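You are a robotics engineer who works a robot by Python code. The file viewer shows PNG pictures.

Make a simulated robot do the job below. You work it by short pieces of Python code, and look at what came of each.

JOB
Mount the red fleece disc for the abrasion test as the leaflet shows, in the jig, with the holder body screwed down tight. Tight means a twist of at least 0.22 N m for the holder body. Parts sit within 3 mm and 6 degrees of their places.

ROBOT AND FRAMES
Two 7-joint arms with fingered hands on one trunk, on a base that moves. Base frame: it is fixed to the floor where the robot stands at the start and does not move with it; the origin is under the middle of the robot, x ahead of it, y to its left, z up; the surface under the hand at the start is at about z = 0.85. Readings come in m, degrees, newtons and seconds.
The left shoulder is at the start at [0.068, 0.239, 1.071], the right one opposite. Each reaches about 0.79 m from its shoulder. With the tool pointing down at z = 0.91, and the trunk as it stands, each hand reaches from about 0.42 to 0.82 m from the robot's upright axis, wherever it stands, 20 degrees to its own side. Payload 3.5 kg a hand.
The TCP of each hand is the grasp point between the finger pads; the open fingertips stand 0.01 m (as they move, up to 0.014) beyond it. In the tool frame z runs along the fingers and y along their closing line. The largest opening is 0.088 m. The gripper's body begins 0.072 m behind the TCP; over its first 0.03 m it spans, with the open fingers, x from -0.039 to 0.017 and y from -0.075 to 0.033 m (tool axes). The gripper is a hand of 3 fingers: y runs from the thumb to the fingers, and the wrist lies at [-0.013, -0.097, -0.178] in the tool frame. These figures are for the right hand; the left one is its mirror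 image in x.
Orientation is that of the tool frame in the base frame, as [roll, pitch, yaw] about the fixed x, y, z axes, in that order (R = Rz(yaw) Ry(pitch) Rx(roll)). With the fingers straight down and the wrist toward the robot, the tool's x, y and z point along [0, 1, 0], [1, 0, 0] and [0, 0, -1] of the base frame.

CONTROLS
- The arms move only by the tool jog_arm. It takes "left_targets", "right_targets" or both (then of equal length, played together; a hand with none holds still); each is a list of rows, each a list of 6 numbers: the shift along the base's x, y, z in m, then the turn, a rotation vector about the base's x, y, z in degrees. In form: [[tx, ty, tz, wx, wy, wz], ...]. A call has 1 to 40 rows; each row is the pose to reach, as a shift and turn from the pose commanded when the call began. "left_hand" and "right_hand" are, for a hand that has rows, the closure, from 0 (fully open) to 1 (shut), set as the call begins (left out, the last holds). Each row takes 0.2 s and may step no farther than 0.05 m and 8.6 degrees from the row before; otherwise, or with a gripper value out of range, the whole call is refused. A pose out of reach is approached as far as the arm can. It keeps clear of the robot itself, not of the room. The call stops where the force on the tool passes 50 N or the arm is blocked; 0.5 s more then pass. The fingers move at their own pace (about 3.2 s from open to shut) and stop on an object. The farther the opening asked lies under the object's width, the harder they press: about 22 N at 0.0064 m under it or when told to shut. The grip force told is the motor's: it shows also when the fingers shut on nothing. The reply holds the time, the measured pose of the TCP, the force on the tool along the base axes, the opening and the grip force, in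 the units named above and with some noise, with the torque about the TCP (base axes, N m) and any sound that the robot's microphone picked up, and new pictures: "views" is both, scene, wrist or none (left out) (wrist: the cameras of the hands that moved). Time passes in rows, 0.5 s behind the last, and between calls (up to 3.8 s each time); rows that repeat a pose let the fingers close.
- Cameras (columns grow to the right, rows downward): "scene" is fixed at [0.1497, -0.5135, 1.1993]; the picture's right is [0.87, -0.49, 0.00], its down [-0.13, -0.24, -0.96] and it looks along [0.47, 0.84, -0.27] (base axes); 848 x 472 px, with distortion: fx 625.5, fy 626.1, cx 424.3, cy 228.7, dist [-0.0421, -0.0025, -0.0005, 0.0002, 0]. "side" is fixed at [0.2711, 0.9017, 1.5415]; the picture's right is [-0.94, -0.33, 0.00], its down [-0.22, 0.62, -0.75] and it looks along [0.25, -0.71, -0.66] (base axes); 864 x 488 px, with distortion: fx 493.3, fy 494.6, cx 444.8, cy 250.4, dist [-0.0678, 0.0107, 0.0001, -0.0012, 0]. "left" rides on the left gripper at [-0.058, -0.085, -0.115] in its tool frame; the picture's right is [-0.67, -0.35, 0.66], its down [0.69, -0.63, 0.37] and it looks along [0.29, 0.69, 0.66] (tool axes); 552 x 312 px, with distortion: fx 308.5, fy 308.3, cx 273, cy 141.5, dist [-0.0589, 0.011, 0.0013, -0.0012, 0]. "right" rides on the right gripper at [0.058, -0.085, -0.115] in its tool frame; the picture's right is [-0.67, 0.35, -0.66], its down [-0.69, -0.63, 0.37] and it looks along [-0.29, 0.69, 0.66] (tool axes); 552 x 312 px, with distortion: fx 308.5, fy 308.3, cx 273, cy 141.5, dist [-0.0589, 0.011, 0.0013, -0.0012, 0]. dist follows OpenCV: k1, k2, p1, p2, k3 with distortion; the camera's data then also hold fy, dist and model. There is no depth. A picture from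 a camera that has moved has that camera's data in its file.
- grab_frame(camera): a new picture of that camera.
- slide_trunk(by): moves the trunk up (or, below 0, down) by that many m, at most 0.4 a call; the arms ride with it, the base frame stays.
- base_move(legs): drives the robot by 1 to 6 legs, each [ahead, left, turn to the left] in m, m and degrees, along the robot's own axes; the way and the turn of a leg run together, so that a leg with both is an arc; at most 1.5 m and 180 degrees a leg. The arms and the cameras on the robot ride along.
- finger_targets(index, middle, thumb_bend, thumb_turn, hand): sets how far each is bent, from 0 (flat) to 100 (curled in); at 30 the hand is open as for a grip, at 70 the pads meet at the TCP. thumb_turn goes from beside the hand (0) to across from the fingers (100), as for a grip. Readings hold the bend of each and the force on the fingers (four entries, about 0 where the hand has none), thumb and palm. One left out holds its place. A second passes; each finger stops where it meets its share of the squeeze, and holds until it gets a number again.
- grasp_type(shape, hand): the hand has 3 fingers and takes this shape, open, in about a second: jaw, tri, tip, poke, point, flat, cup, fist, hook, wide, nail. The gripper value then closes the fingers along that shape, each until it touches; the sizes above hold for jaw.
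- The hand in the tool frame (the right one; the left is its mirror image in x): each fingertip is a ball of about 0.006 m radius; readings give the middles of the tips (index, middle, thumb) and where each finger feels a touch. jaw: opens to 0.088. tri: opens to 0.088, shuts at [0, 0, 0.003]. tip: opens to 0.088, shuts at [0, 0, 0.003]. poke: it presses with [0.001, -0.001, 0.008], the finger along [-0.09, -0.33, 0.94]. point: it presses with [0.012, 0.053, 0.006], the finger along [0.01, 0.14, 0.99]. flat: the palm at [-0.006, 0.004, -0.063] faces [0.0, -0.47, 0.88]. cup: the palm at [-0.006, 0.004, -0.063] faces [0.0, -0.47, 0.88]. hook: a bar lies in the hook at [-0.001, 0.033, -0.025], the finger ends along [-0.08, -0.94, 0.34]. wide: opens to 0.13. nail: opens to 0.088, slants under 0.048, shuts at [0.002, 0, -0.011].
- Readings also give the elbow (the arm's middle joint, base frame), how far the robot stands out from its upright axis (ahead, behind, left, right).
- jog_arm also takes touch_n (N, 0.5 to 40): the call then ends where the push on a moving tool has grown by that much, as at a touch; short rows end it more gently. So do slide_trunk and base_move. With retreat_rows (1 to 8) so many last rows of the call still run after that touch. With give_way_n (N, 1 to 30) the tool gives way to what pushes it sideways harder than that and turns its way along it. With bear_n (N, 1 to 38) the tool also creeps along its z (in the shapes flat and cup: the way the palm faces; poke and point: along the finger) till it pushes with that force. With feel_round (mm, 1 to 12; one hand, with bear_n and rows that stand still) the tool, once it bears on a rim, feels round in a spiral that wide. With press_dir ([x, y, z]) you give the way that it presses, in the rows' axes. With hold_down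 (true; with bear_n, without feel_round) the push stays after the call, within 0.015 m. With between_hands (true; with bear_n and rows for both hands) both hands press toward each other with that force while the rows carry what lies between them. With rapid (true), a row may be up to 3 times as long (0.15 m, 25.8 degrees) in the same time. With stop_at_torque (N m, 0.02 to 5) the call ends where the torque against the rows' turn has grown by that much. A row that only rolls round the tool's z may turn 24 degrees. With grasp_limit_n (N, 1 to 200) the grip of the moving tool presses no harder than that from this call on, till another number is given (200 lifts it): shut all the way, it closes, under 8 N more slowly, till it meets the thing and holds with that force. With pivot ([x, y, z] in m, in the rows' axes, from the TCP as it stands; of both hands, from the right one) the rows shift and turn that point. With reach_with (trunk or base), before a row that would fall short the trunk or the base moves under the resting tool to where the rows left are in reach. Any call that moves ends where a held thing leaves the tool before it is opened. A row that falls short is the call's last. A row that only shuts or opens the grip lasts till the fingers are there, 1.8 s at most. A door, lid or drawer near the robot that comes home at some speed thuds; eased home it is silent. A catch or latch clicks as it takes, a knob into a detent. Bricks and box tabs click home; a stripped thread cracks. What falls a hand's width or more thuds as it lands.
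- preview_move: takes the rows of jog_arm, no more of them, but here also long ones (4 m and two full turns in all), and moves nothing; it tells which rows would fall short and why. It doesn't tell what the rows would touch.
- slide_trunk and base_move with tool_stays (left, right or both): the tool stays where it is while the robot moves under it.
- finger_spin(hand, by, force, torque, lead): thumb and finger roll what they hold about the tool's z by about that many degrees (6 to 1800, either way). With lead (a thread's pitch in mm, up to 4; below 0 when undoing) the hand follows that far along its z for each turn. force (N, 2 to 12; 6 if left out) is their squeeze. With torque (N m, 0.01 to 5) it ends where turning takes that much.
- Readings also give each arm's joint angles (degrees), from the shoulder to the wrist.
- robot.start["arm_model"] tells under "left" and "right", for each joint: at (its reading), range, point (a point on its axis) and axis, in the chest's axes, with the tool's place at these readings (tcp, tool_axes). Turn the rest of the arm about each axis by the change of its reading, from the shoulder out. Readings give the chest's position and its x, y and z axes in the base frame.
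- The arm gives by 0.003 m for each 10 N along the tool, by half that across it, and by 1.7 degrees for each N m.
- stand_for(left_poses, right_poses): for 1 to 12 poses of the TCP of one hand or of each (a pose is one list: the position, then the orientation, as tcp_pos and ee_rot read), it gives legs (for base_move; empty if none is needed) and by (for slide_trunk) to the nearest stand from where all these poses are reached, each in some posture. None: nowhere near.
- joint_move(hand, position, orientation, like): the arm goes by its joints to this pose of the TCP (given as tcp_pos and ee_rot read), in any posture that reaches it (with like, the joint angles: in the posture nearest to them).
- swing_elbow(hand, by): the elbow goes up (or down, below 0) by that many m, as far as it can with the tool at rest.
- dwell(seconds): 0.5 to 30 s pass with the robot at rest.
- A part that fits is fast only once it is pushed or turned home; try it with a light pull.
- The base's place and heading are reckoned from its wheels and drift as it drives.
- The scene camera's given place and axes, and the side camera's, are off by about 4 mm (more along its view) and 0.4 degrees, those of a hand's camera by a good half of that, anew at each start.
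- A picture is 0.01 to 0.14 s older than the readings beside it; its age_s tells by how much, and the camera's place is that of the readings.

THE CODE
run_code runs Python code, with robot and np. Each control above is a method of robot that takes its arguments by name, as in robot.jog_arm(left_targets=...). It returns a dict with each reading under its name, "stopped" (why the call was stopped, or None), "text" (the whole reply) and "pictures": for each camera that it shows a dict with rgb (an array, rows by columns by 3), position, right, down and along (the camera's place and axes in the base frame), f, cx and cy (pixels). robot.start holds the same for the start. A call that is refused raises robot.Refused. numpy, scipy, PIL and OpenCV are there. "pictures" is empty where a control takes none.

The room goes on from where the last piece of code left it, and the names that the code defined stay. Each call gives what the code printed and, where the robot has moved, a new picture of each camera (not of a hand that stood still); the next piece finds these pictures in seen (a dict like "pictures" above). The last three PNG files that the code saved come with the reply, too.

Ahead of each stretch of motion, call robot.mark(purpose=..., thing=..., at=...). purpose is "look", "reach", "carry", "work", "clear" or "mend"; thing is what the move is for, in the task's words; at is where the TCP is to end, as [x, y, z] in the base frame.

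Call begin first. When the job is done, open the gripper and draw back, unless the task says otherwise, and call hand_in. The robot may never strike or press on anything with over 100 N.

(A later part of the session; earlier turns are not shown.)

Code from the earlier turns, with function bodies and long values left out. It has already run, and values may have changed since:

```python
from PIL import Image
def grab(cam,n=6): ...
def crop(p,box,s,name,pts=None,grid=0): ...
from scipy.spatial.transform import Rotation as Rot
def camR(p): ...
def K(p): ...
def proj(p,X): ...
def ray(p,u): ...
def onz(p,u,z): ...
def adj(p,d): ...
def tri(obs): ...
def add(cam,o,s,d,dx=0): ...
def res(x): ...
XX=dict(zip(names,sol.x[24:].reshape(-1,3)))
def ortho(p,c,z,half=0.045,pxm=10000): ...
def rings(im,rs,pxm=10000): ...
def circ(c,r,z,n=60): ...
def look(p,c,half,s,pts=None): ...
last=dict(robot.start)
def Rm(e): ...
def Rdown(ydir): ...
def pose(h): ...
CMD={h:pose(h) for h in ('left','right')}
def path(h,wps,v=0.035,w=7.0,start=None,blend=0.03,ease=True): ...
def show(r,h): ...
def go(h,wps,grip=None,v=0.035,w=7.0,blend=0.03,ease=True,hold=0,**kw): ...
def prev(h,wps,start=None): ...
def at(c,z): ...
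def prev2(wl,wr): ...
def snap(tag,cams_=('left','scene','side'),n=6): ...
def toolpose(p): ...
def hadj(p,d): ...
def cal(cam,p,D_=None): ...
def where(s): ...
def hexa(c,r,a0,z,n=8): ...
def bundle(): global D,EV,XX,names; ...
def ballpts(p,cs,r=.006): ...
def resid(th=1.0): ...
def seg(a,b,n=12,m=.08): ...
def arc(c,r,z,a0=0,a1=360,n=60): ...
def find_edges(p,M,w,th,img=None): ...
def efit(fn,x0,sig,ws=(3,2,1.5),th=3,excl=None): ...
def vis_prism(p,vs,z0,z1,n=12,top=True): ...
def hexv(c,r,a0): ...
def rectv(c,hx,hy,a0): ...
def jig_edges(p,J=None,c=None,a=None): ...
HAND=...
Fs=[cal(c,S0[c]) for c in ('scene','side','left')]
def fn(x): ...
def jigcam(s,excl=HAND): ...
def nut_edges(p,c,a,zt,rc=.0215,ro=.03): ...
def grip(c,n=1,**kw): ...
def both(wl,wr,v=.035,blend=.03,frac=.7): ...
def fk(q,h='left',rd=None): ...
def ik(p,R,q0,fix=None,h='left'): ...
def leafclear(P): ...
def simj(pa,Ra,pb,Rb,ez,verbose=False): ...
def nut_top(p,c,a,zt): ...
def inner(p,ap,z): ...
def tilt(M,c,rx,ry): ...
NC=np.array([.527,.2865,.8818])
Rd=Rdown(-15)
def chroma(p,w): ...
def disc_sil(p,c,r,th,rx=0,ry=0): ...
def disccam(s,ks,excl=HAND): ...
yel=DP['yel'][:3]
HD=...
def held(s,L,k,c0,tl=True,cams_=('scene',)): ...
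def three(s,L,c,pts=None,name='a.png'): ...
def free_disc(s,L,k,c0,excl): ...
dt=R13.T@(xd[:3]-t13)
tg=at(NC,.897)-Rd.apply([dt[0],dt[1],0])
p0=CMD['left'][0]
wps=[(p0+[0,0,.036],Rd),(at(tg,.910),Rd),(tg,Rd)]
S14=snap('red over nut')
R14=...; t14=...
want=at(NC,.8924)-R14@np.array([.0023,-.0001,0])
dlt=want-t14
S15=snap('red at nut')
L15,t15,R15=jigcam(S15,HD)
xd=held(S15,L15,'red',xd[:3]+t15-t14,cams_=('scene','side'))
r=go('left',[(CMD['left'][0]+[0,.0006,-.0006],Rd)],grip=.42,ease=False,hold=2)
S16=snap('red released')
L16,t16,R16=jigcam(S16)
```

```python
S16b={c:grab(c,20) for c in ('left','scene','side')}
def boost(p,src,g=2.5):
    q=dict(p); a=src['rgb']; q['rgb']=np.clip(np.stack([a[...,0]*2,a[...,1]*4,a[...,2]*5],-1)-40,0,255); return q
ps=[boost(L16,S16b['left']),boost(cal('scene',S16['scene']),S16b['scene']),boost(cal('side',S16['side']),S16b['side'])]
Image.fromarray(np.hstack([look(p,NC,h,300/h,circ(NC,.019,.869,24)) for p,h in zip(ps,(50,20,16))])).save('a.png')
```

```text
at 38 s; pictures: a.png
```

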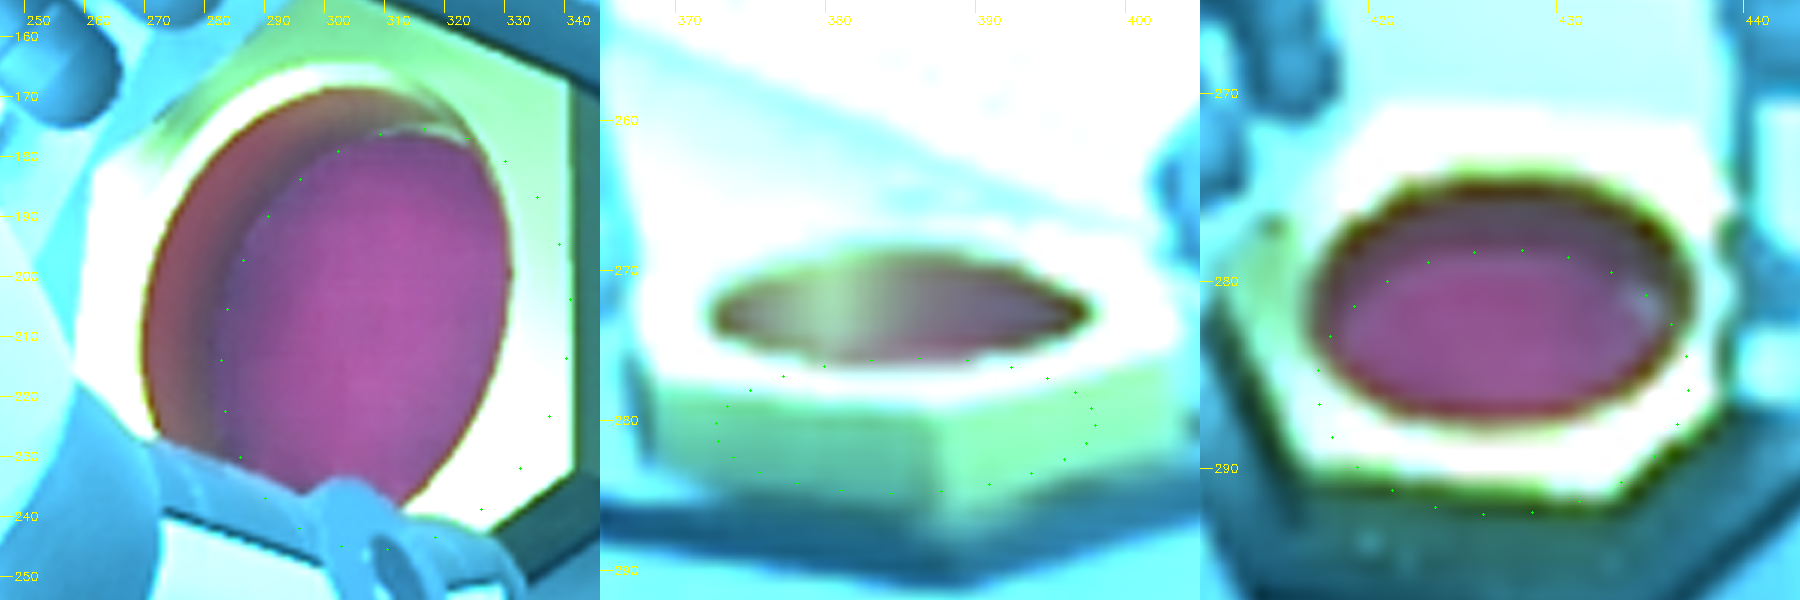

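```python
gy=at(yel,.8741)-Rd.apply([.002,-.0004,0])
c=gy+(CMD['left'][0]-t16); print(CMD['left'][0]-t16)
wps=[(CMD['left'][0]+[0,0,.025],Rd),(at(c,.915),Rd),(c,Rd)]
pr=robot.preview_move(left_targets=path('left',wps,.03,blend=.018)); print(pr['text']); assert 'every row' in pr['text']
robot.mark(purpose='reach',thing='yellow foam disc',at=gy.tolist())
r=go('left',wps,v=.028,blend=.018)
S17=snap('at yellow'); where(S17); L17,t17,R17=disccam(S17,('green','yel')); print((gy-t17)*1000)
xy=free_disc(S17,L17,'yel',yel,HAND)
tips=t17+np.array(last['left_fingertips'])@R17.T
Sc=cal('scene',S17['scene'])
Image.fromarray(np.hstack([look(Sc,t17,45,10,np.vstack([ballpts(Sc,tips),circ(yel,.019,yel[2])])),look(L17,t17,90,5,np.vstack([ballpts(L17,tips),circ(yel,.019,yel[2])]))])).save('a.png')
```

```text
[ 0.0006 -0.0006 -0.0004]
every row is in reach
left fingertips at the last pose, as now bent (base frame): [[0.586, -0.07, 0.871], [0.591, -0.056, 0.871], [0.527, -0.049, 0.871]]
t 42.2 stopped None
   tcp_pos [0.558, -0.0563, 0.8736]
   ee_rot [179.9, -0.2, 75.2]
   wrist_force [-0.3, 0.9, -0.6]
   wrist_torque [-0.01, 0.01, 0.03]
   width 0.0525
   finger_force 0.0
   bend [47.0, 47.0, 45.0, 100.0]
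   finger forces [0.1, 0.1, 0.0, 0.0, 0.1, 0.0]
   fingertips [[-0.0045, 0.0304, 0.0022], [0.0085, 0.0329, 0.0029], [-0.0003, -0.0326, 0.0033]]
   joint angles [107.9, 32.5, -87.9, 94.7, 81.2, -78.4, 103.2]
   elbow [0.4046, 0.2556, 1.1214]
   ["left joints allow a turn about the tool's z of: [120.0, -70.0]", 'chest position: [0.0457, -0.0004, 1.0741]']
cam in tool [-0.0558 -0.0846 -0.1158] [[-0.6686, -0.3525, 0.6548], [0.6875, -0.6288, 0.3634], [0.2836, 0.6931, 0.6627]]
true [ 0.5588 -0.0544  0.8744] [-179.9898   -0.2802   74.9901] err mm [0.5 2.8 0.7]
n 64 inl 56 med px 0.14 sd [0.0003 0.0003 0.0003 0.0017 0.0018 0.0017]
cam corr [ 0.6 -2.7 -0.2 -3.3  0.3  0.7] tcp [ 0.5594 -0.0575  0.8741]
[-1.678   0.901   0.0302]
n 187 inl 160 med px 0.23 sd [0.0001 0.0001 0.0001 0.4114 0.3648]
disc [ 0.5579 -0.0546  0.8729  1.0536  0.4532]
at 42 s; pictures: scene, left, side, a.png
```

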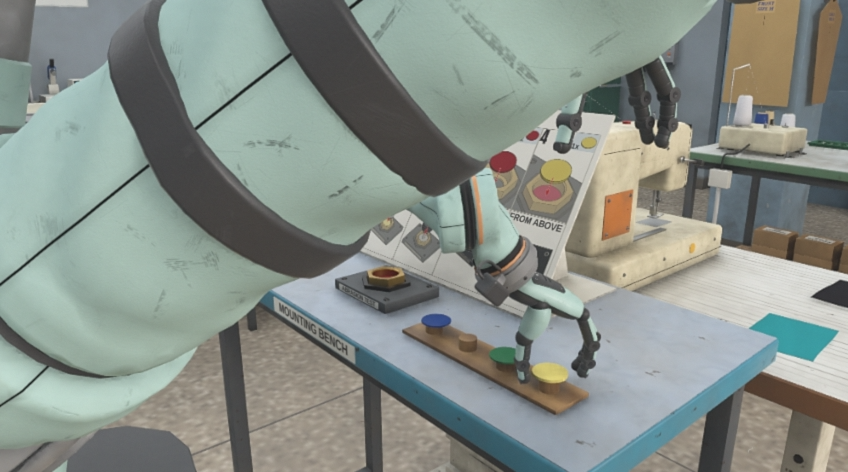

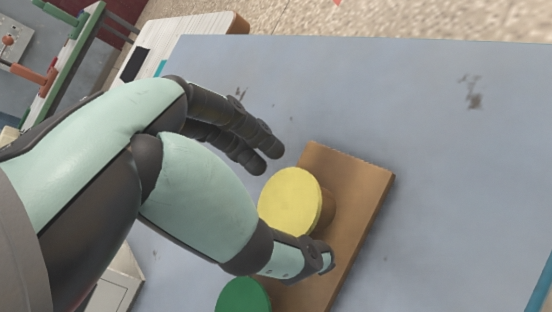

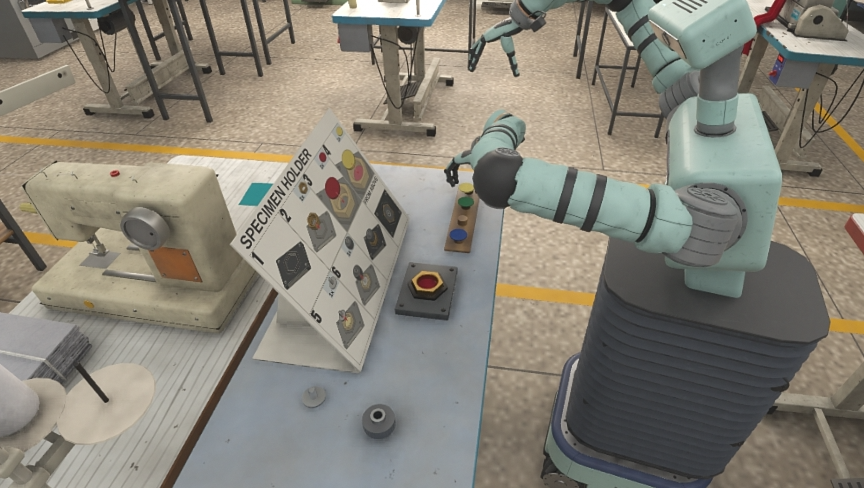

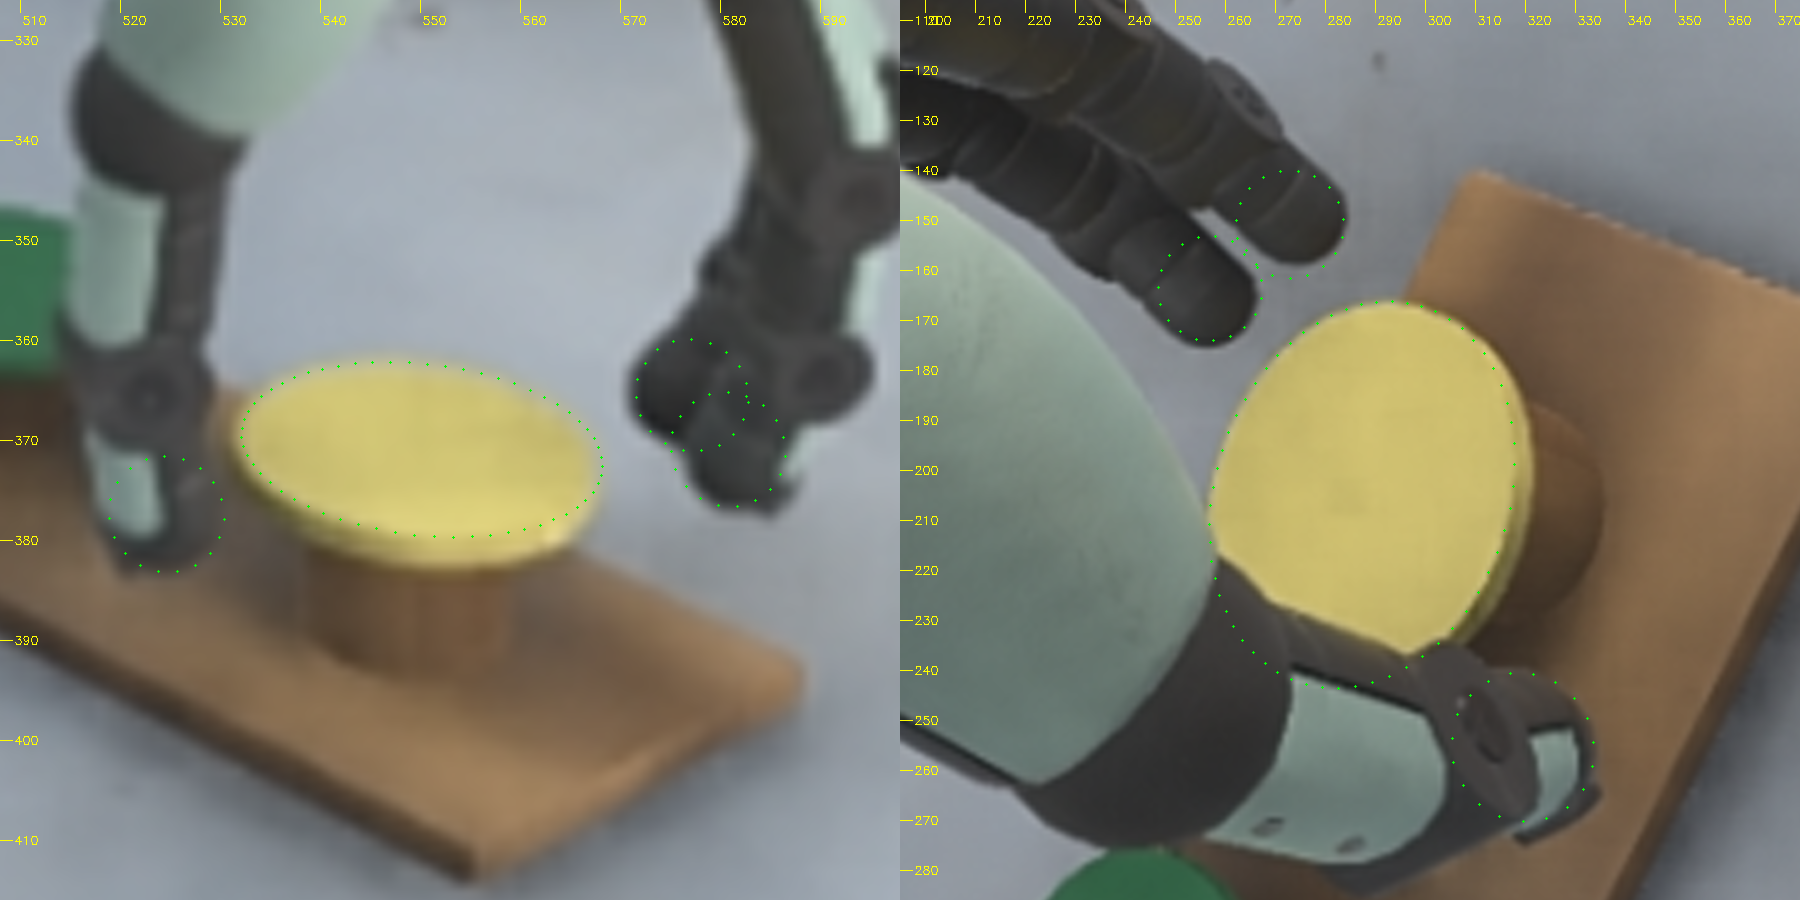

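```python
r=go('left',[(CMD['left'][0]+[-.0016,.0009,-.0005],Rd)],grip=.625,ease=False,hold=6,grasp_limit_n=2)
S18=snap('yellow gripped'); 
L18=adj(cal('left',S18['left']),np.r_[.0006,-.002,0,-.0033,.0003,.0007]); t18,R18=toolpose(adj(S18['left'],np.r_[.0006,-.002,0,-.0033,.0003,.0007]))
xd=held(S18,L18,'yel',yel); dt=R18.T@(xd[:3]-t18); print(t18,dt)
Sc=cal('scene',S18['scene'])
Image.fromarray(np.hstack([look(Sc,t18,45,10,circ(yel,.019,yel[2])),look(L18,t18,90,5,circ(yel,.019,yel[2]))])).save('a.png')
```

```text
t 44.1 stopped None
   tcp_pos [0.5563, -0.0564, 0.8741]
   ee_rot [-180.0, -0.2, 75.2]
   wrist_force [-0.9, 0.5, 0.3]
   wrist_torque [-0.05, 0.01, 0.01]
   width 0.0333
   finger_force 1.7
   bend [56.0, 54.0, 56.0, 100.0]
   finger forces [0.9, 0.6, 0.1, 0.0, 1.3, 0.1]
   fingertips [[-0.0045, 0.022, 0.0036], [0.0086, 0.0235, 0.0031], [-0.0003, -0.0221, 0.0027]]
   joint angles [107.9, 32.6, -88.0, 95.3, 81.1, -78.6, 103.7]
   elbow [0.4022, 0.2539, 1.1211]
   ["left joints allow a turn about the tool's z of: [120.0, -70.0]", 'chest position: [0.0457, -0.0005, 1.0741]']
cam in tool [-0.0579 -0.0842 -0.1135] [[-0.6694, -0.3504, 0.6551], [0.6866, -0.6285, 0.3654], [0.2838, 0.6944, 0.6613]]
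n 83 inl 68 med px 0.09 sd [0.0002 0.0001 0.0002 0.503  0.5096]
disc [ 0.5571 -0.0563  0.8745  0.3032  1.6941]
[ 0.5578 -0.0591  0.8725] [ 0.0025 -0.0014 -0.002 ]
at 44 s; pictures: scene, left, side, a.png
```

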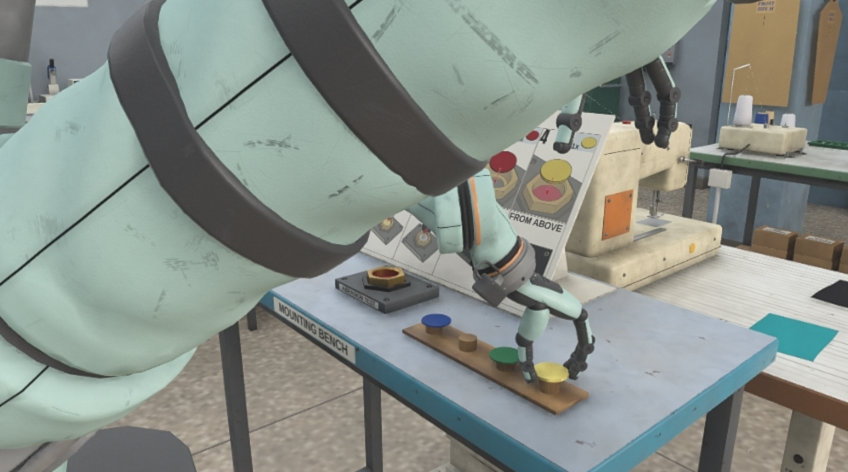

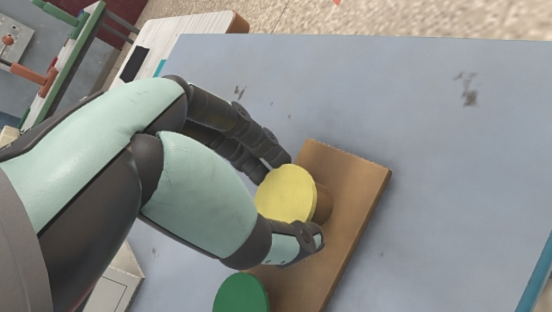

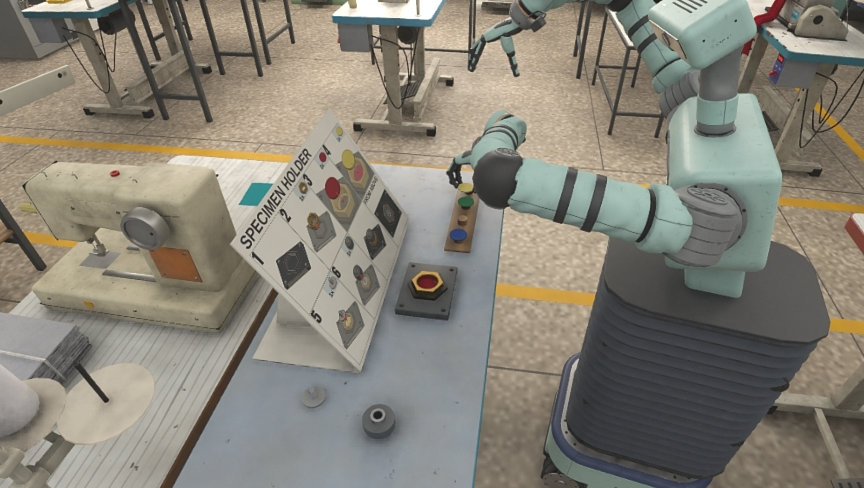

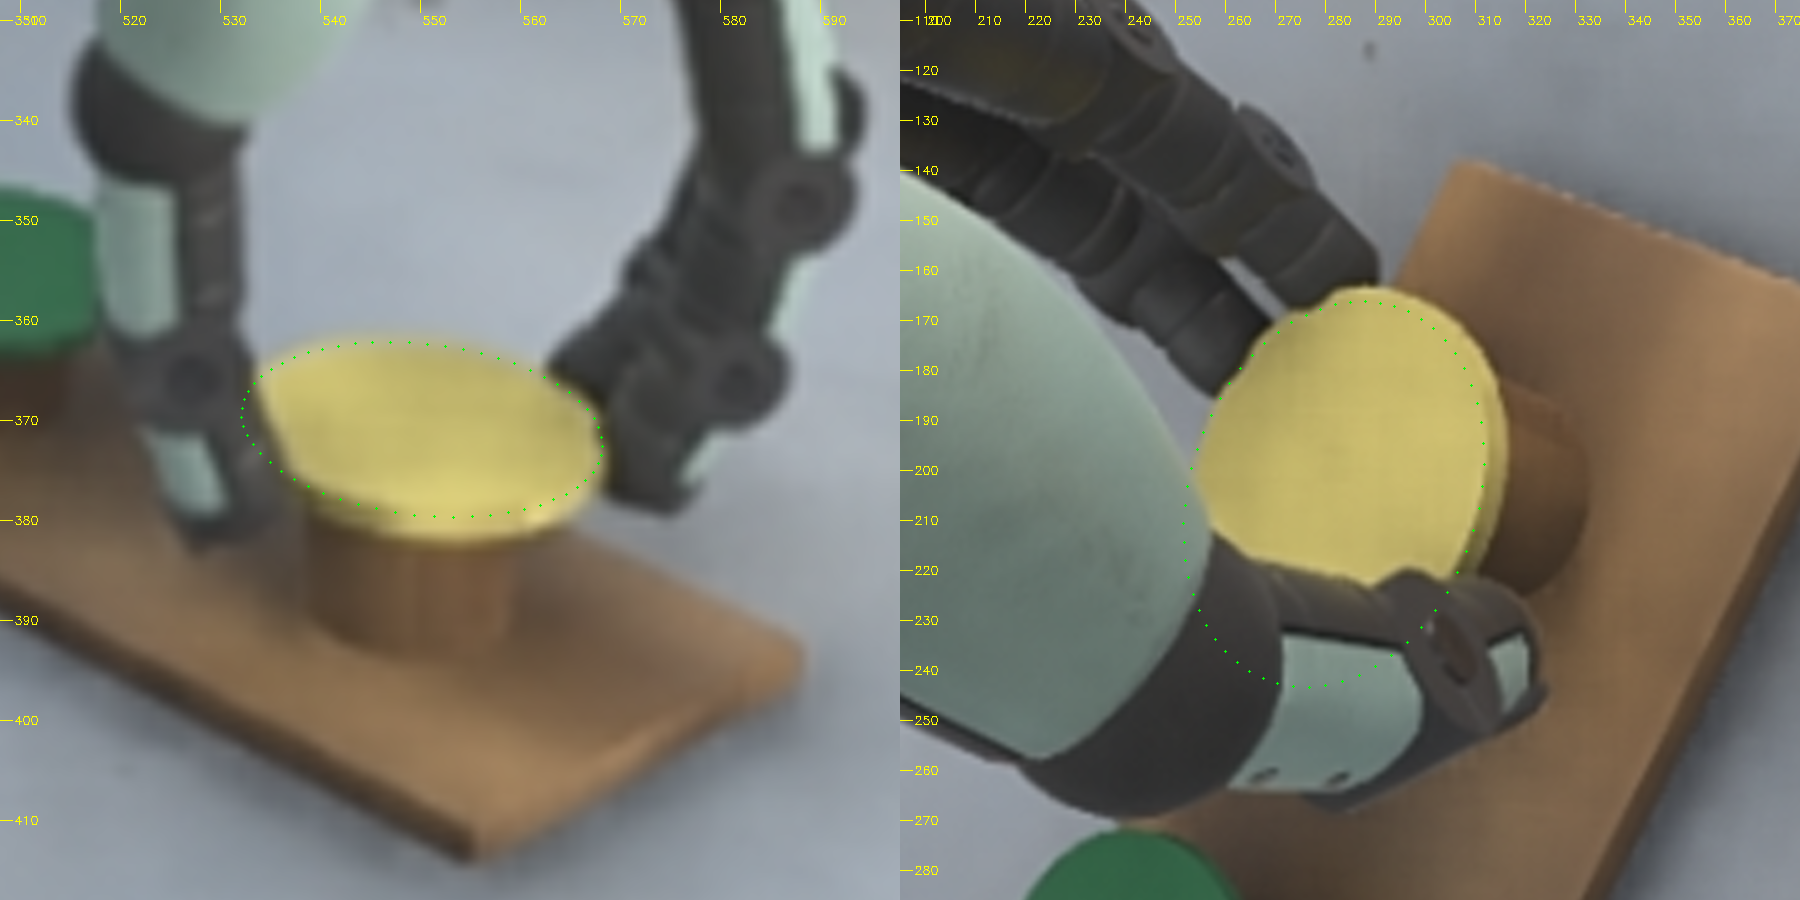

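```python
robot.mark(purpose='carry',thing='yellow foam disc',at=want.tolist())
tg=np.array([.5271,.2835,.8928]); p0=CMD['left'][0]
r=go('left',[(p0+[0,0,.036],Rd),(at(tg,.910),Rd),(tg,Rd)],v=.019,blend=.018)
S19=snap('yellow over nut'); where(S19)
if not r['stopped']:
    L19,t19,R19=jigcam(S19,HD); print((want-t19)*1000)
    xd=held(S19,L19,'yel',t19+R19@np.array([.0023,0,.0005]),cams_=('scene','side')); print('off',(NC-xd[:3])*1000,R19.T@(xd[:3]-t19))
    three(S19,L19,xd[:3],np.vstack([tilt(arc(xd,.019,xd[2]),xd[:3],*xd[3:])[:,:3],nut_top(L19,NC[:2],11.2,NC[2])[::2,:3]]))
```

```text
t 49.6 stopped None
   tcp_pos [0.5263, 0.2844, 0.8922]
   ee_rot [179.9, -0.1, 75.1]
   wrist_force [0.0, 0.5, 0.8]
   wrist_torque [0.01, -0.03, -0.01]
   width 0.0326
   finger_force 1.0
   bend [55.0, 54.0, 56.0, 100.0]
   finger forces [0.2, 0.5, 0.1, 0.0, 0.9, 0.0]
   fingertips [[-0.0063, 0.0219, 0.0031], [0.0095, 0.0221, 0.0031], [0.0008, -0.0238, 0.0034]]
   joint angles [91.8, 92.9, -83.8, 120.9, 83.6, -53.4, 60.5]
   elbow [0.2247, 0.5064, 1.1435]
   ["left joints allow a turn about the tool's z of: [110.0, -80.0]", 'chest position: [0.0449, 0.0008, 1.0741]']
cam in tool [-0.0581 -0.0843 -0.1142] [[-0.6687, -0.3506, 0.6557], [0.6867, -0.6292, 0.364], [0.285, 0.6937, 0.6615]]
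true [0.5271 0.2841 0.8915] [179.9209  -0.2096  74.973 ] err mm [-0.   0.6 -1.3]
n 141 inl 117 med px 0.16 sd [0.0002 0.0003 0.0002 0.0014 0.0016 0.0012]
cam corr [-0.8  0.   0.4 -0.2 -0.1  1.8] tcp [0.5263 0.2843 0.8919]
[ 0.2165 -0.0511  0.4592]
n 161 inl 132 med px 0.09 sd [0.0002 0.0001 0.0001 0.4527 0.5275]
disc [0.5276 0.2874 0.8909 0.4224 0.6349]
off [-0.6102 -0.9497 -9.1024] [0.0034 0.0005 0.001 ]
at 50 s; pictures: scene, left, side, a.png
```

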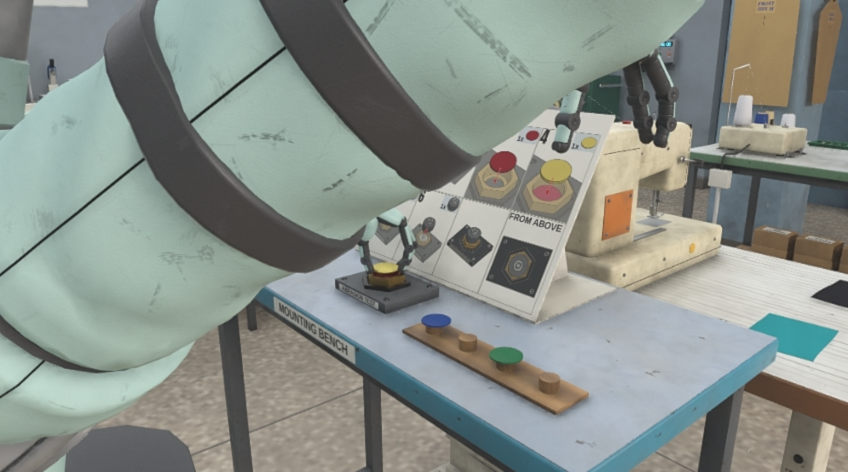

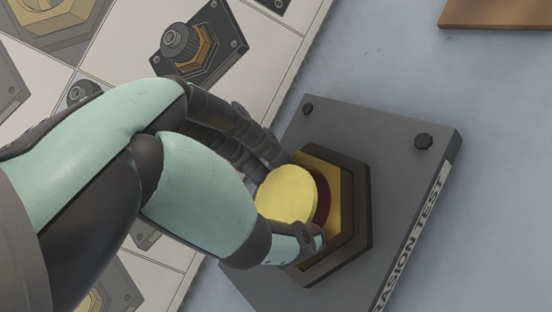

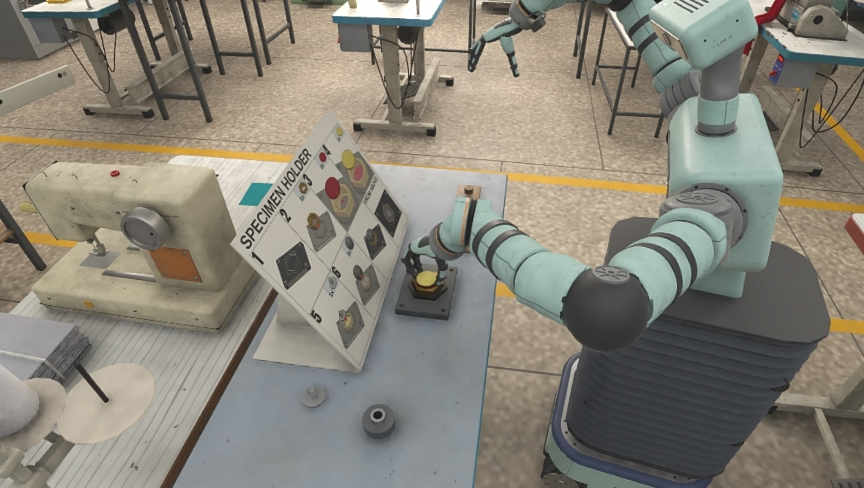

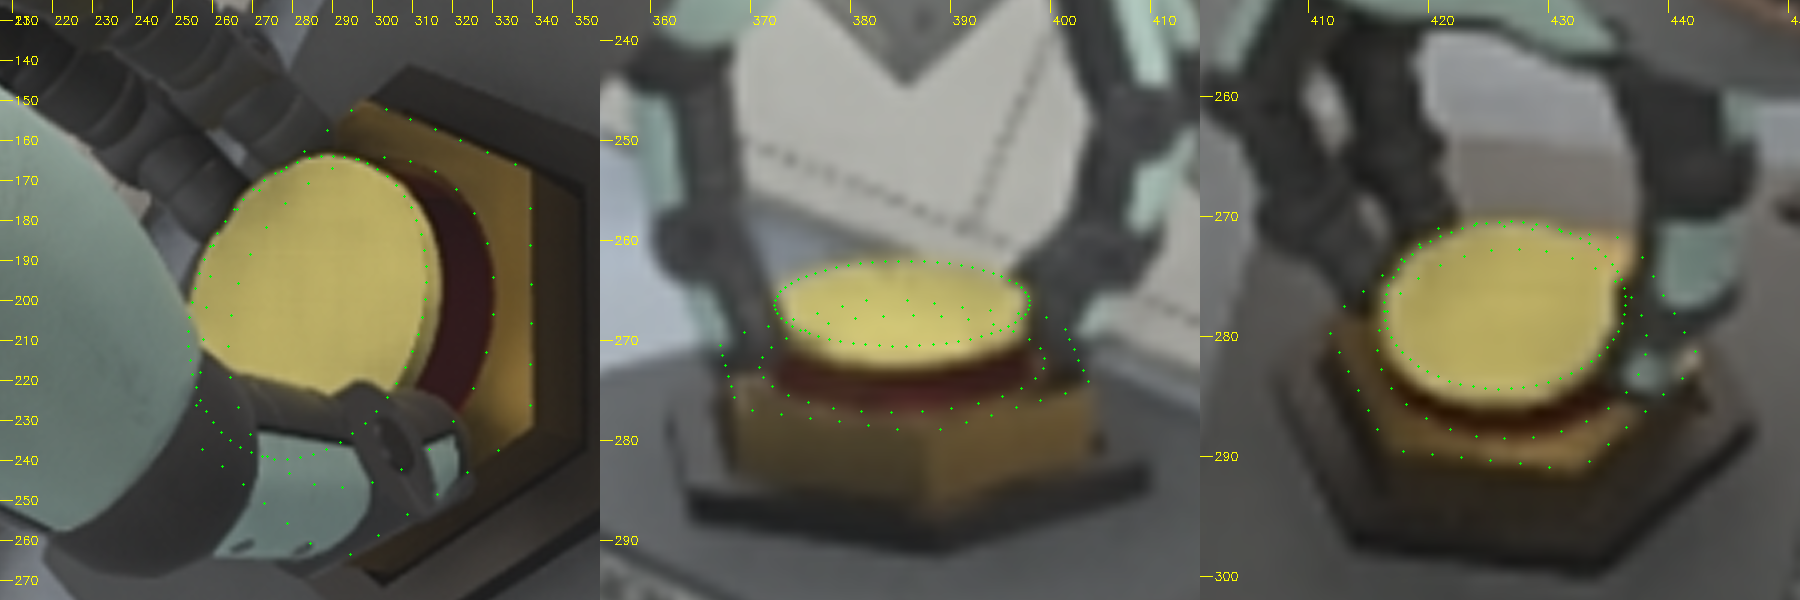

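```python
r=go('left',[(CMD['left'][0]+[-.0005,-.0007,0],Rd)],ease=False)
S20=snap('yellow centred'); L20,t20,R20=jigcam(S20,HD)
xd=held(S20,L20,'yel',xd[:3]+t20-t19,cams_=('scene','side')); off=(NC-xd[:3])*1000; print('off',off)
if np.linalg.norm(off[:2])<0.9:
    robot.mark(purpose='clear',thing='yellow foam disc',at=want.tolist())
    r=grip(.5)
    S21=snap('yellow released'); L21,t21,R21=jigcam(S21)
    three(S21,L21,NC,circ(NC,.019,.872,40))
```

```text
t 50.1 stopped None
   tcp_pos [0.5253, 0.2833, 0.8924]
   ee_rot [179.9, -0.1, 75.1]
   wrist_force [0.3, 0.3, 0.3]
   wrist_torque [-0.02, -0.01, 0.0]
   width 0.0326
   finger_force 0.2
   bend [55.0, 54.0, 56.0, 100.0]
   finger forces [0.2, 0.7, 0.0, 0.0, 0.8, 0.0]
   fingertips [[-0.0063, 0.0219, 0.0031], [0.0095, 0.0221, 0.0031], [0.0008, -0.0238, 0.0034]]
   joint angles [91.8, 92.9, -83.8, 121.1, 83.5, -53.5, 60.8]
   elbow [0.2247, 0.5064, 1.1435]
   ["left joints allow a turn about the tool's z of: [110.0, -80.0]", 'chest position: [0.0449, 0.0008, 1.0741]']
cam in tool [-0.0573 -0.0852 -0.1148] [[-0.6687, -0.3522, 0.6548], [0.6872, -0.629, 0.3635], [0.2839, 0.6931, 0.6626]]
n 141 inl 119 med px 0.16 sd [0.0002 0.0003 0.0002 0.0014 0.0015 0.0012]
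cam corr [ 0.3 -0.4  0.  -0.7 -0.7  1.7] tcp [0.5256 0.2836 0.8922]
n 159 inl 134 med px 0.09 sd [0.0001 0.0001 0.0001 0.4479 0.5287]
disc [0.5269 0.2868 0.8911 0.2968 0.5929]
off [ 0.0724 -0.3138 -9.2923]
t 51.2 stopped None
   tcp_pos [0.5253, 0.2833, 0.8924]
   ee_rot [179.9, -0.1, 75.2]
   wrist_force [0.0, -0.3, -0.3]
   wrist_torque [-0.01, 0.0, 0.04]
   width 0.0421
   finger_force 0.2
   bend [50.0, 50.0, 51.0, 100.0]
   finger forces [0.1, 0.0, 0.1, 0.0, 0.0, 0.0]
   fingertips [[-0.0065, 0.0276, 0.0029], [0.0087, 0.0277, 0.0033], [0.0006, -0.0288, 0.0032]]
   joint angles [91.8, 92.9, -83.8, 121.1, 83.5, -53.5, 60.8]
   elbow [0.2247, 0.5064, 1.1435]
   ["left joints allow a turn about the tool's z of: [110.0, -80.0]", 'chest position: [0.0448, 0.0008, 1.0741]']
cam in tool [-0.0571 -0.0853 -0.1149] [[-0.6684, -0.3532, 0.6546], [0.688, -0.628, 0.3637], [0.2826, 0.6935, 0.6628]]
n 145 inl 120 med px 0.17 sd [0.0002 0.0003 0.0002 0.0014 0.0015 0.0012]
cam corr [ 0.3 -0.5  0.1 -1.  -0.3  2. ] tcp [0.5255 0.2835 0.8924]
at 51 s; pictures: scene, left, side, a.png
```

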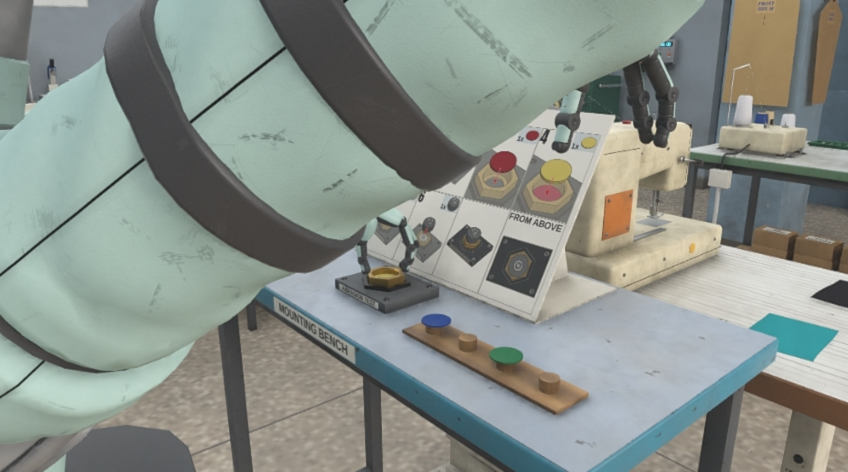

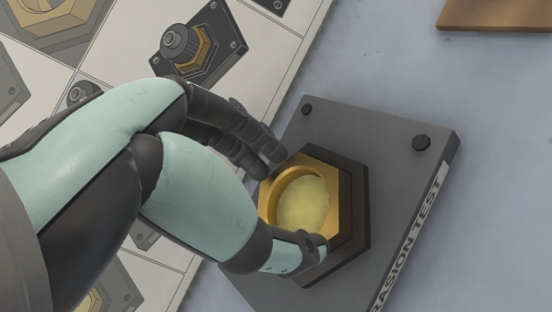

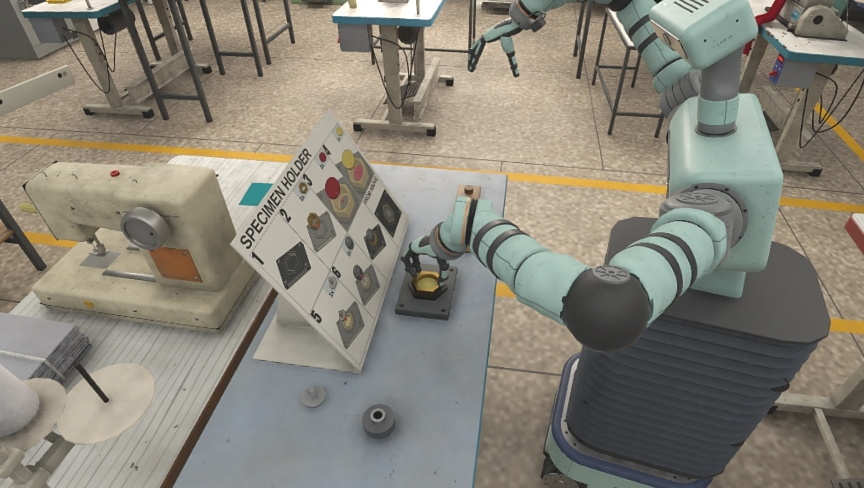

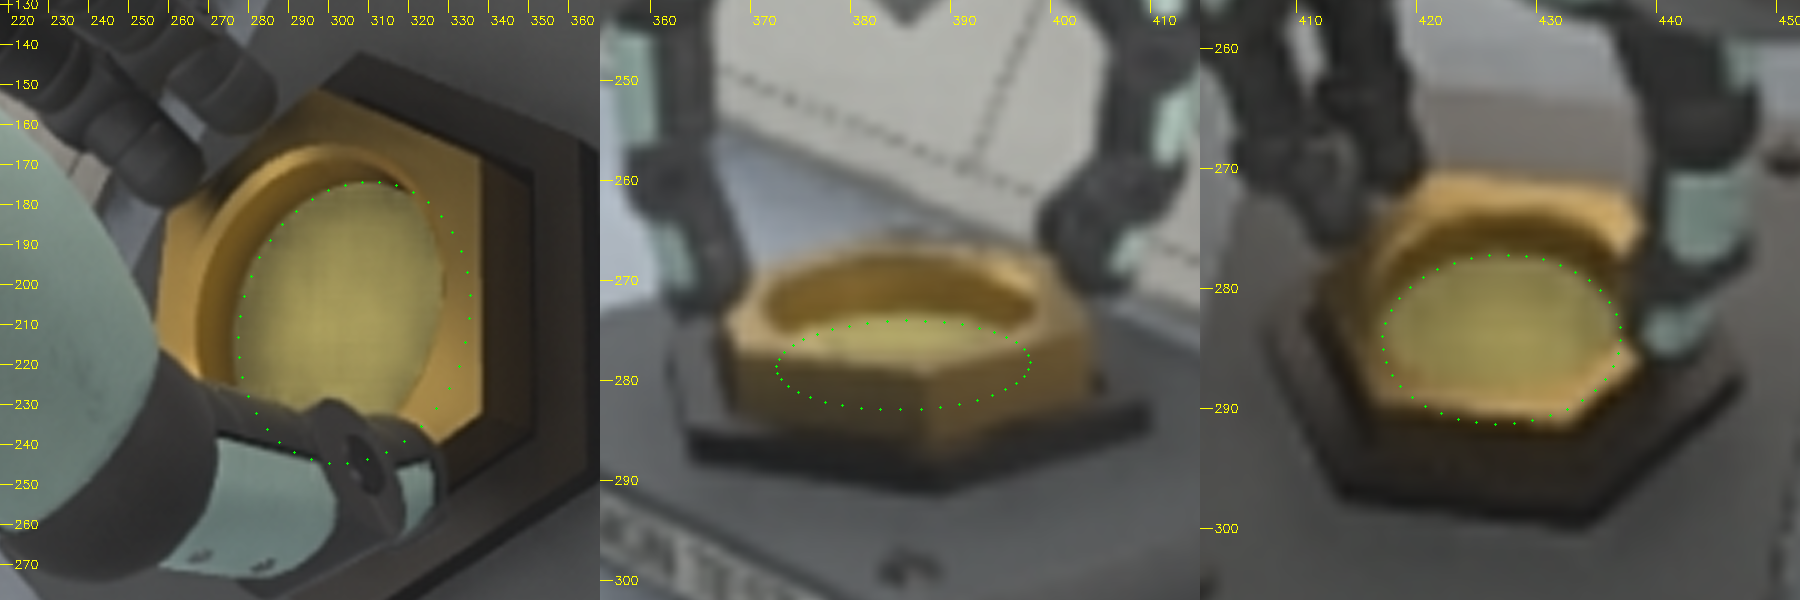

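```python
Sd=cal('side',S21['side']); ins=XX['ins']; body=XX['body']; print(ins,body)
def ins_edges(p,c,z0,rb=.0183,tb=.003):
    return disc_sil(p,at(c,z0+tb),rb,tb)
xi,E=efit(lambda x:[(p,ins_edges(p,x[:2],.8502,x[2],x[3])) for p in (Sd,Fs[2])],[*ins[:2],.0183,.003],[.001,.001,.001,.001],ws=(2,1.5)); print(xi)
def body_edges(p,c,z0,B):
    a=np.degrees(np.arctan2(*(p['position'][:2]-c[:2])[::-1]))
    return np.vstack([arc(c,B[0],z0+B[1],n=30),arc(c,B[5],z0+B[1],n=24),arc(c,B[2],z0+B[3]),arc(c,B[2],z0+B[4],a-85,a+85,30)])
xb,E=efit(lambda x:[(p,body_edges(p,x[:2],.8502,x[2:])) for p in (Sd,Fs[0],Fs[2])],[*body[:2],.011,.035,.0235,.027,.010,.0063],[.001]*8,ws=(2,1.5)); print(xb)
Image.fromarray(np.hstack([look(Sd,at(ins,.86),25,12,ins_edges(Sd,xi[:2],.8502,*xi[2:])[:,:3]),look(Sd,at(body,.87),25,12,body_edges(Sd,xb[:2],.8502,xb[2:])[:,:3]),look(Fs[0],at(body,.87),25,12,body_edges(Fs[0],xb[:2],.8502,xb[2:])[:,:3])])).save('a.png')
Ri=Rdown(5)
gi=at(xi,.8685)-Ri.apply([.002,0,0])
wps=[(CMD['left'][0]+[0,0,.03],Rd),(np.array([.515,.53,.93]),Rdown(0)),(at(gi,.922),Ri),(at(gi,.89),Ri)]
rows=path('left',wps,.03,blend=.06)
HP=np.array([[0,.03,.005],[-.012,.04,-.02],[-.017,.033,-.072],[-.017,.02,-.1],[-.058,-.085,-.115],[.013,-.097,-.178]])
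def clear_rows(rows,HP=HP):
    o=[leafclear(CMD['left'][0]+r[:3]+(Rot.from_rotvec(r[3:],degrees=True)*CMD['left'][1]).apply(HP)) for r in np.array(rows)]; print('leaflet clearance',np.min(o,0))
clear_rows(rows+[np.r_[gi-CMD['left'][0],rows[-1][3:]].tolist()]); print(np.array(rows)[:,:3]+CMD['left'][0])
rel=lambda W:[np.r_[np.array(p)-CMD['left'][0],(R*CMD['left'][1].inv()).as_rotvec(degrees=True)].tolist() for p,R in W]
ext=rel([(gi,Ri),(at(gi,.92),Ri),([.53,.5,.93],Ri),(at(NC,.92),Ri),(at(NC,.89),Ri),(at(NC,.93),Ri),(at(body,.93),Ri),(at(body,.872),Ri),(at(body,.93),Ri),(at(NC,.93),Rdown(40)),(at(NC,.9),Rdown(40)),(at(NC,.9),Rdown(-80))])
print(len(rows),robot.preview_move(left_targets=rows+ext)['text'])
```

```text
[0.6152 0.5656 0.872 ] [0.4936 0.5764 0.8853]
n 137 inl 82 med px 0.32 sd [0.0002 0.0002 0.0002 0.0005]
[0.616  0.565  0.0176 0.0039]
n 404 inl 361 med px 0.11 sd [0.0001 0.0001 0.0001 0.0002 0.0001 0.0001 0.0002 0.0001]
[0.4936 0.5765 0.011  0.0354 0.0241 0.0263 0.0088 0.0066]
leaflet clearance [0.0424 0.0303 0.0329 0.0347 0.0905 0.1469]
[[0.5266 0.2828 0.9072]
 [0.5255 0.3055 0.9212]
 [0.5242 0.334  0.9242]
 [0.5229 0.3628 0.9251]
 [0.5215 0.3915 0.926 ]
 [0.5202 0.4203 0.9268]
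 [0.5188 0.449  0.9276]
 [0.5178 0.4777 0.9284]
 [0.5222 0.506  0.9288]
 [0.5374 0.5301 0.9281]
 [0.5617 0.545  0.9263]
 [0.5888 0.5541 0.923 ]
 [0.6137 0.5622 0.9123]
 [0.6162 0.563  0.8972]
 [0.6162 0.563  0.89  ]]
15 every row is in reach
left fingertips at the last pose, as now bent (base frame): [[0.525, 0.258, 0.897], [0.54, 0.261, 0.897], [0.521, 0.315, 0.897]]
at 51 s; pictures: scene, side, a.png
```

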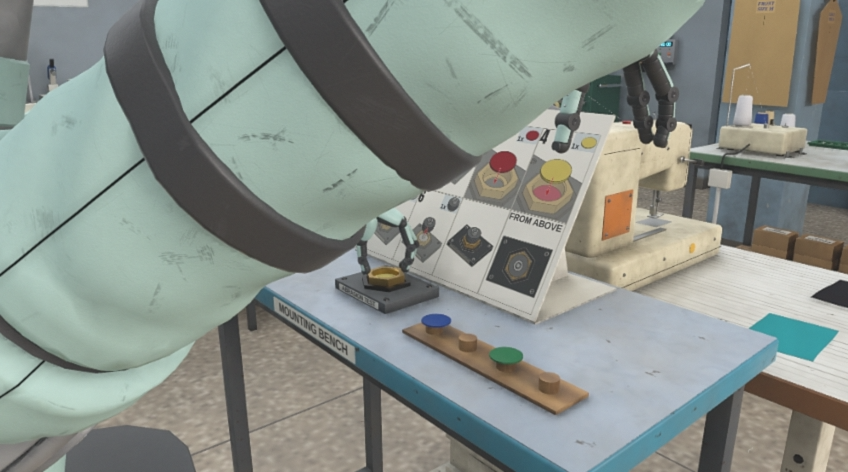

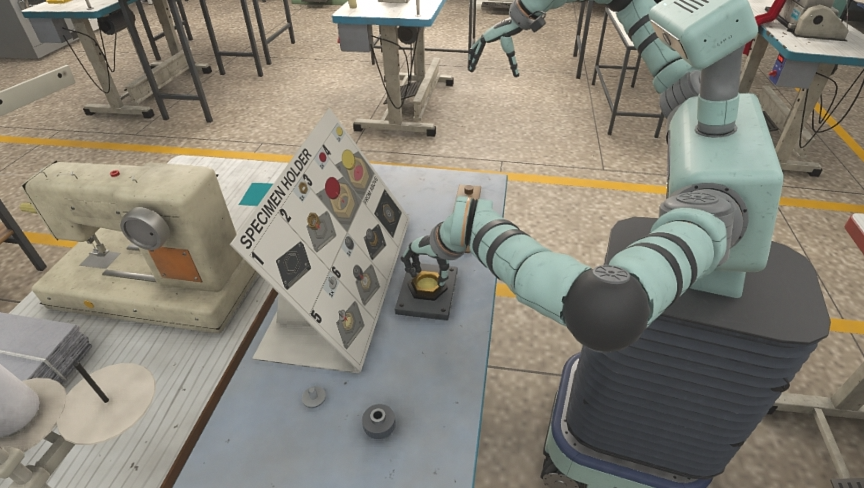

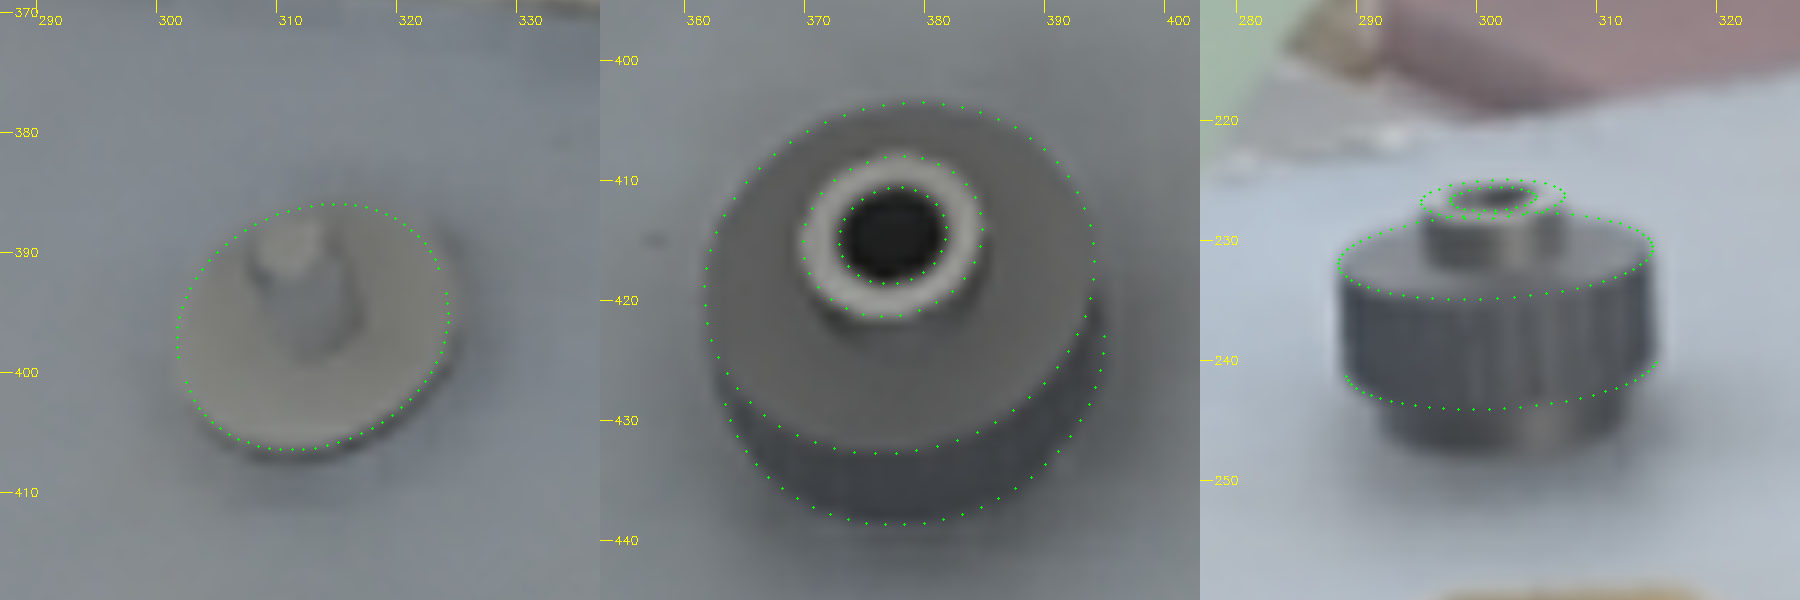

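```python
ins=np.array([.6156,.5653,.872]); body=np.array([.4936,.5765,.8853]); BD=xb[2:]
gi=at(ins,.869)-Ri.apply([.002,0,0])
wps=[(CMD['left'][0]+[0,0,.03],Rd),(np.array([.525,.565,.925]),Rdown(2)),(at(gi,.905)+[0,.004,0],Ri),(gi,Ri)]
rows=path('left',wps,.026,blend=.05); clear_rows(rows); print(robot.preview_move(left_targets=rows)['text'])
robot.mark(purpose='reach',thing='holder insert',at=gi.tolist())
r=go('left',wps,grip=.64,v=.026,blend=.05,grasp_limit_n=8)
S22=snap('at insert'); t22,R22=where(S22)
L22=cal('left',S22['left']); Sd=cal('side',S22['side']); tips=t22+np.array(last['left_fingertips'])@R22.T
mi=lambda c,z0:np.vstack([circ(c,.0035,z0+.022,16),circ(c,.005,z0+.0035,16),circ(c,.018,z0+.0035)])
Image.fromarray(np.hstack([look(Sd,t22,37,12,np.vstack([ballpts(Sd,tips),mi(ins,.8502)])),look(L22,t22,74,6,np.vstack([ballpts(L22,tips),mi(ins,.8502)]))])).save('a.png')
```

```text
leaflet clearance [0.0429 0.0461 0.04   0.0367 0.0911 0.1476]
every row is in reach
left fingertips at the last pose, as now bent (base frame): [[0.643, 0.56, 0.866], [0.642, 0.575, 0.866], [0.586, 0.561, 0.866]]
t 55.3 stopped None
   tcp_pos [0.6158, 0.5641, 0.8688]
   ee_rot [-180.0, 0.1, 95.1]
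   wrist_force [-0.6, 0.6, 0.1]
   wrist_torque [0.0, 0.01, -0.01]
   width 0.0327
   finger_force 0.0
   bend [56.0, 56.0, 54.0, 100.0]
   finger forces [0.0, 0.0, 0.1, 0.0, 0.0, 0.0]
   fingertips [[-0.0052, 0.0218, 0.0033], [0.0088, 0.0216, 0.0031], [-0.0004, -0.0227, 0.0017]]
   joint angles [85.3, 88.1, -89.4, 63.9, 123.8, -43.6, 6.3]
   elbow [0.2404, 0.4999, 1.1152]
   ["left joints allow a turn about the tool's z of: [30.0, -100.0]", 'chest position: [0.0448, 0.0015, 1.0719]']
cam in tool [-0.0563 -0.086  -0.116 ] [[-0.669, -0.3493, 0.656], [0.6863, -0.6292, 0.3649], [0.2853, 0.6943, 0.6607]]
true [0.6148 0.5658 0.87  ] [179.9474  -0.0022  95.0107] err mm [-1.   2.5  1. ]
at 55 s; pictures: scene, left, side, a.png
```

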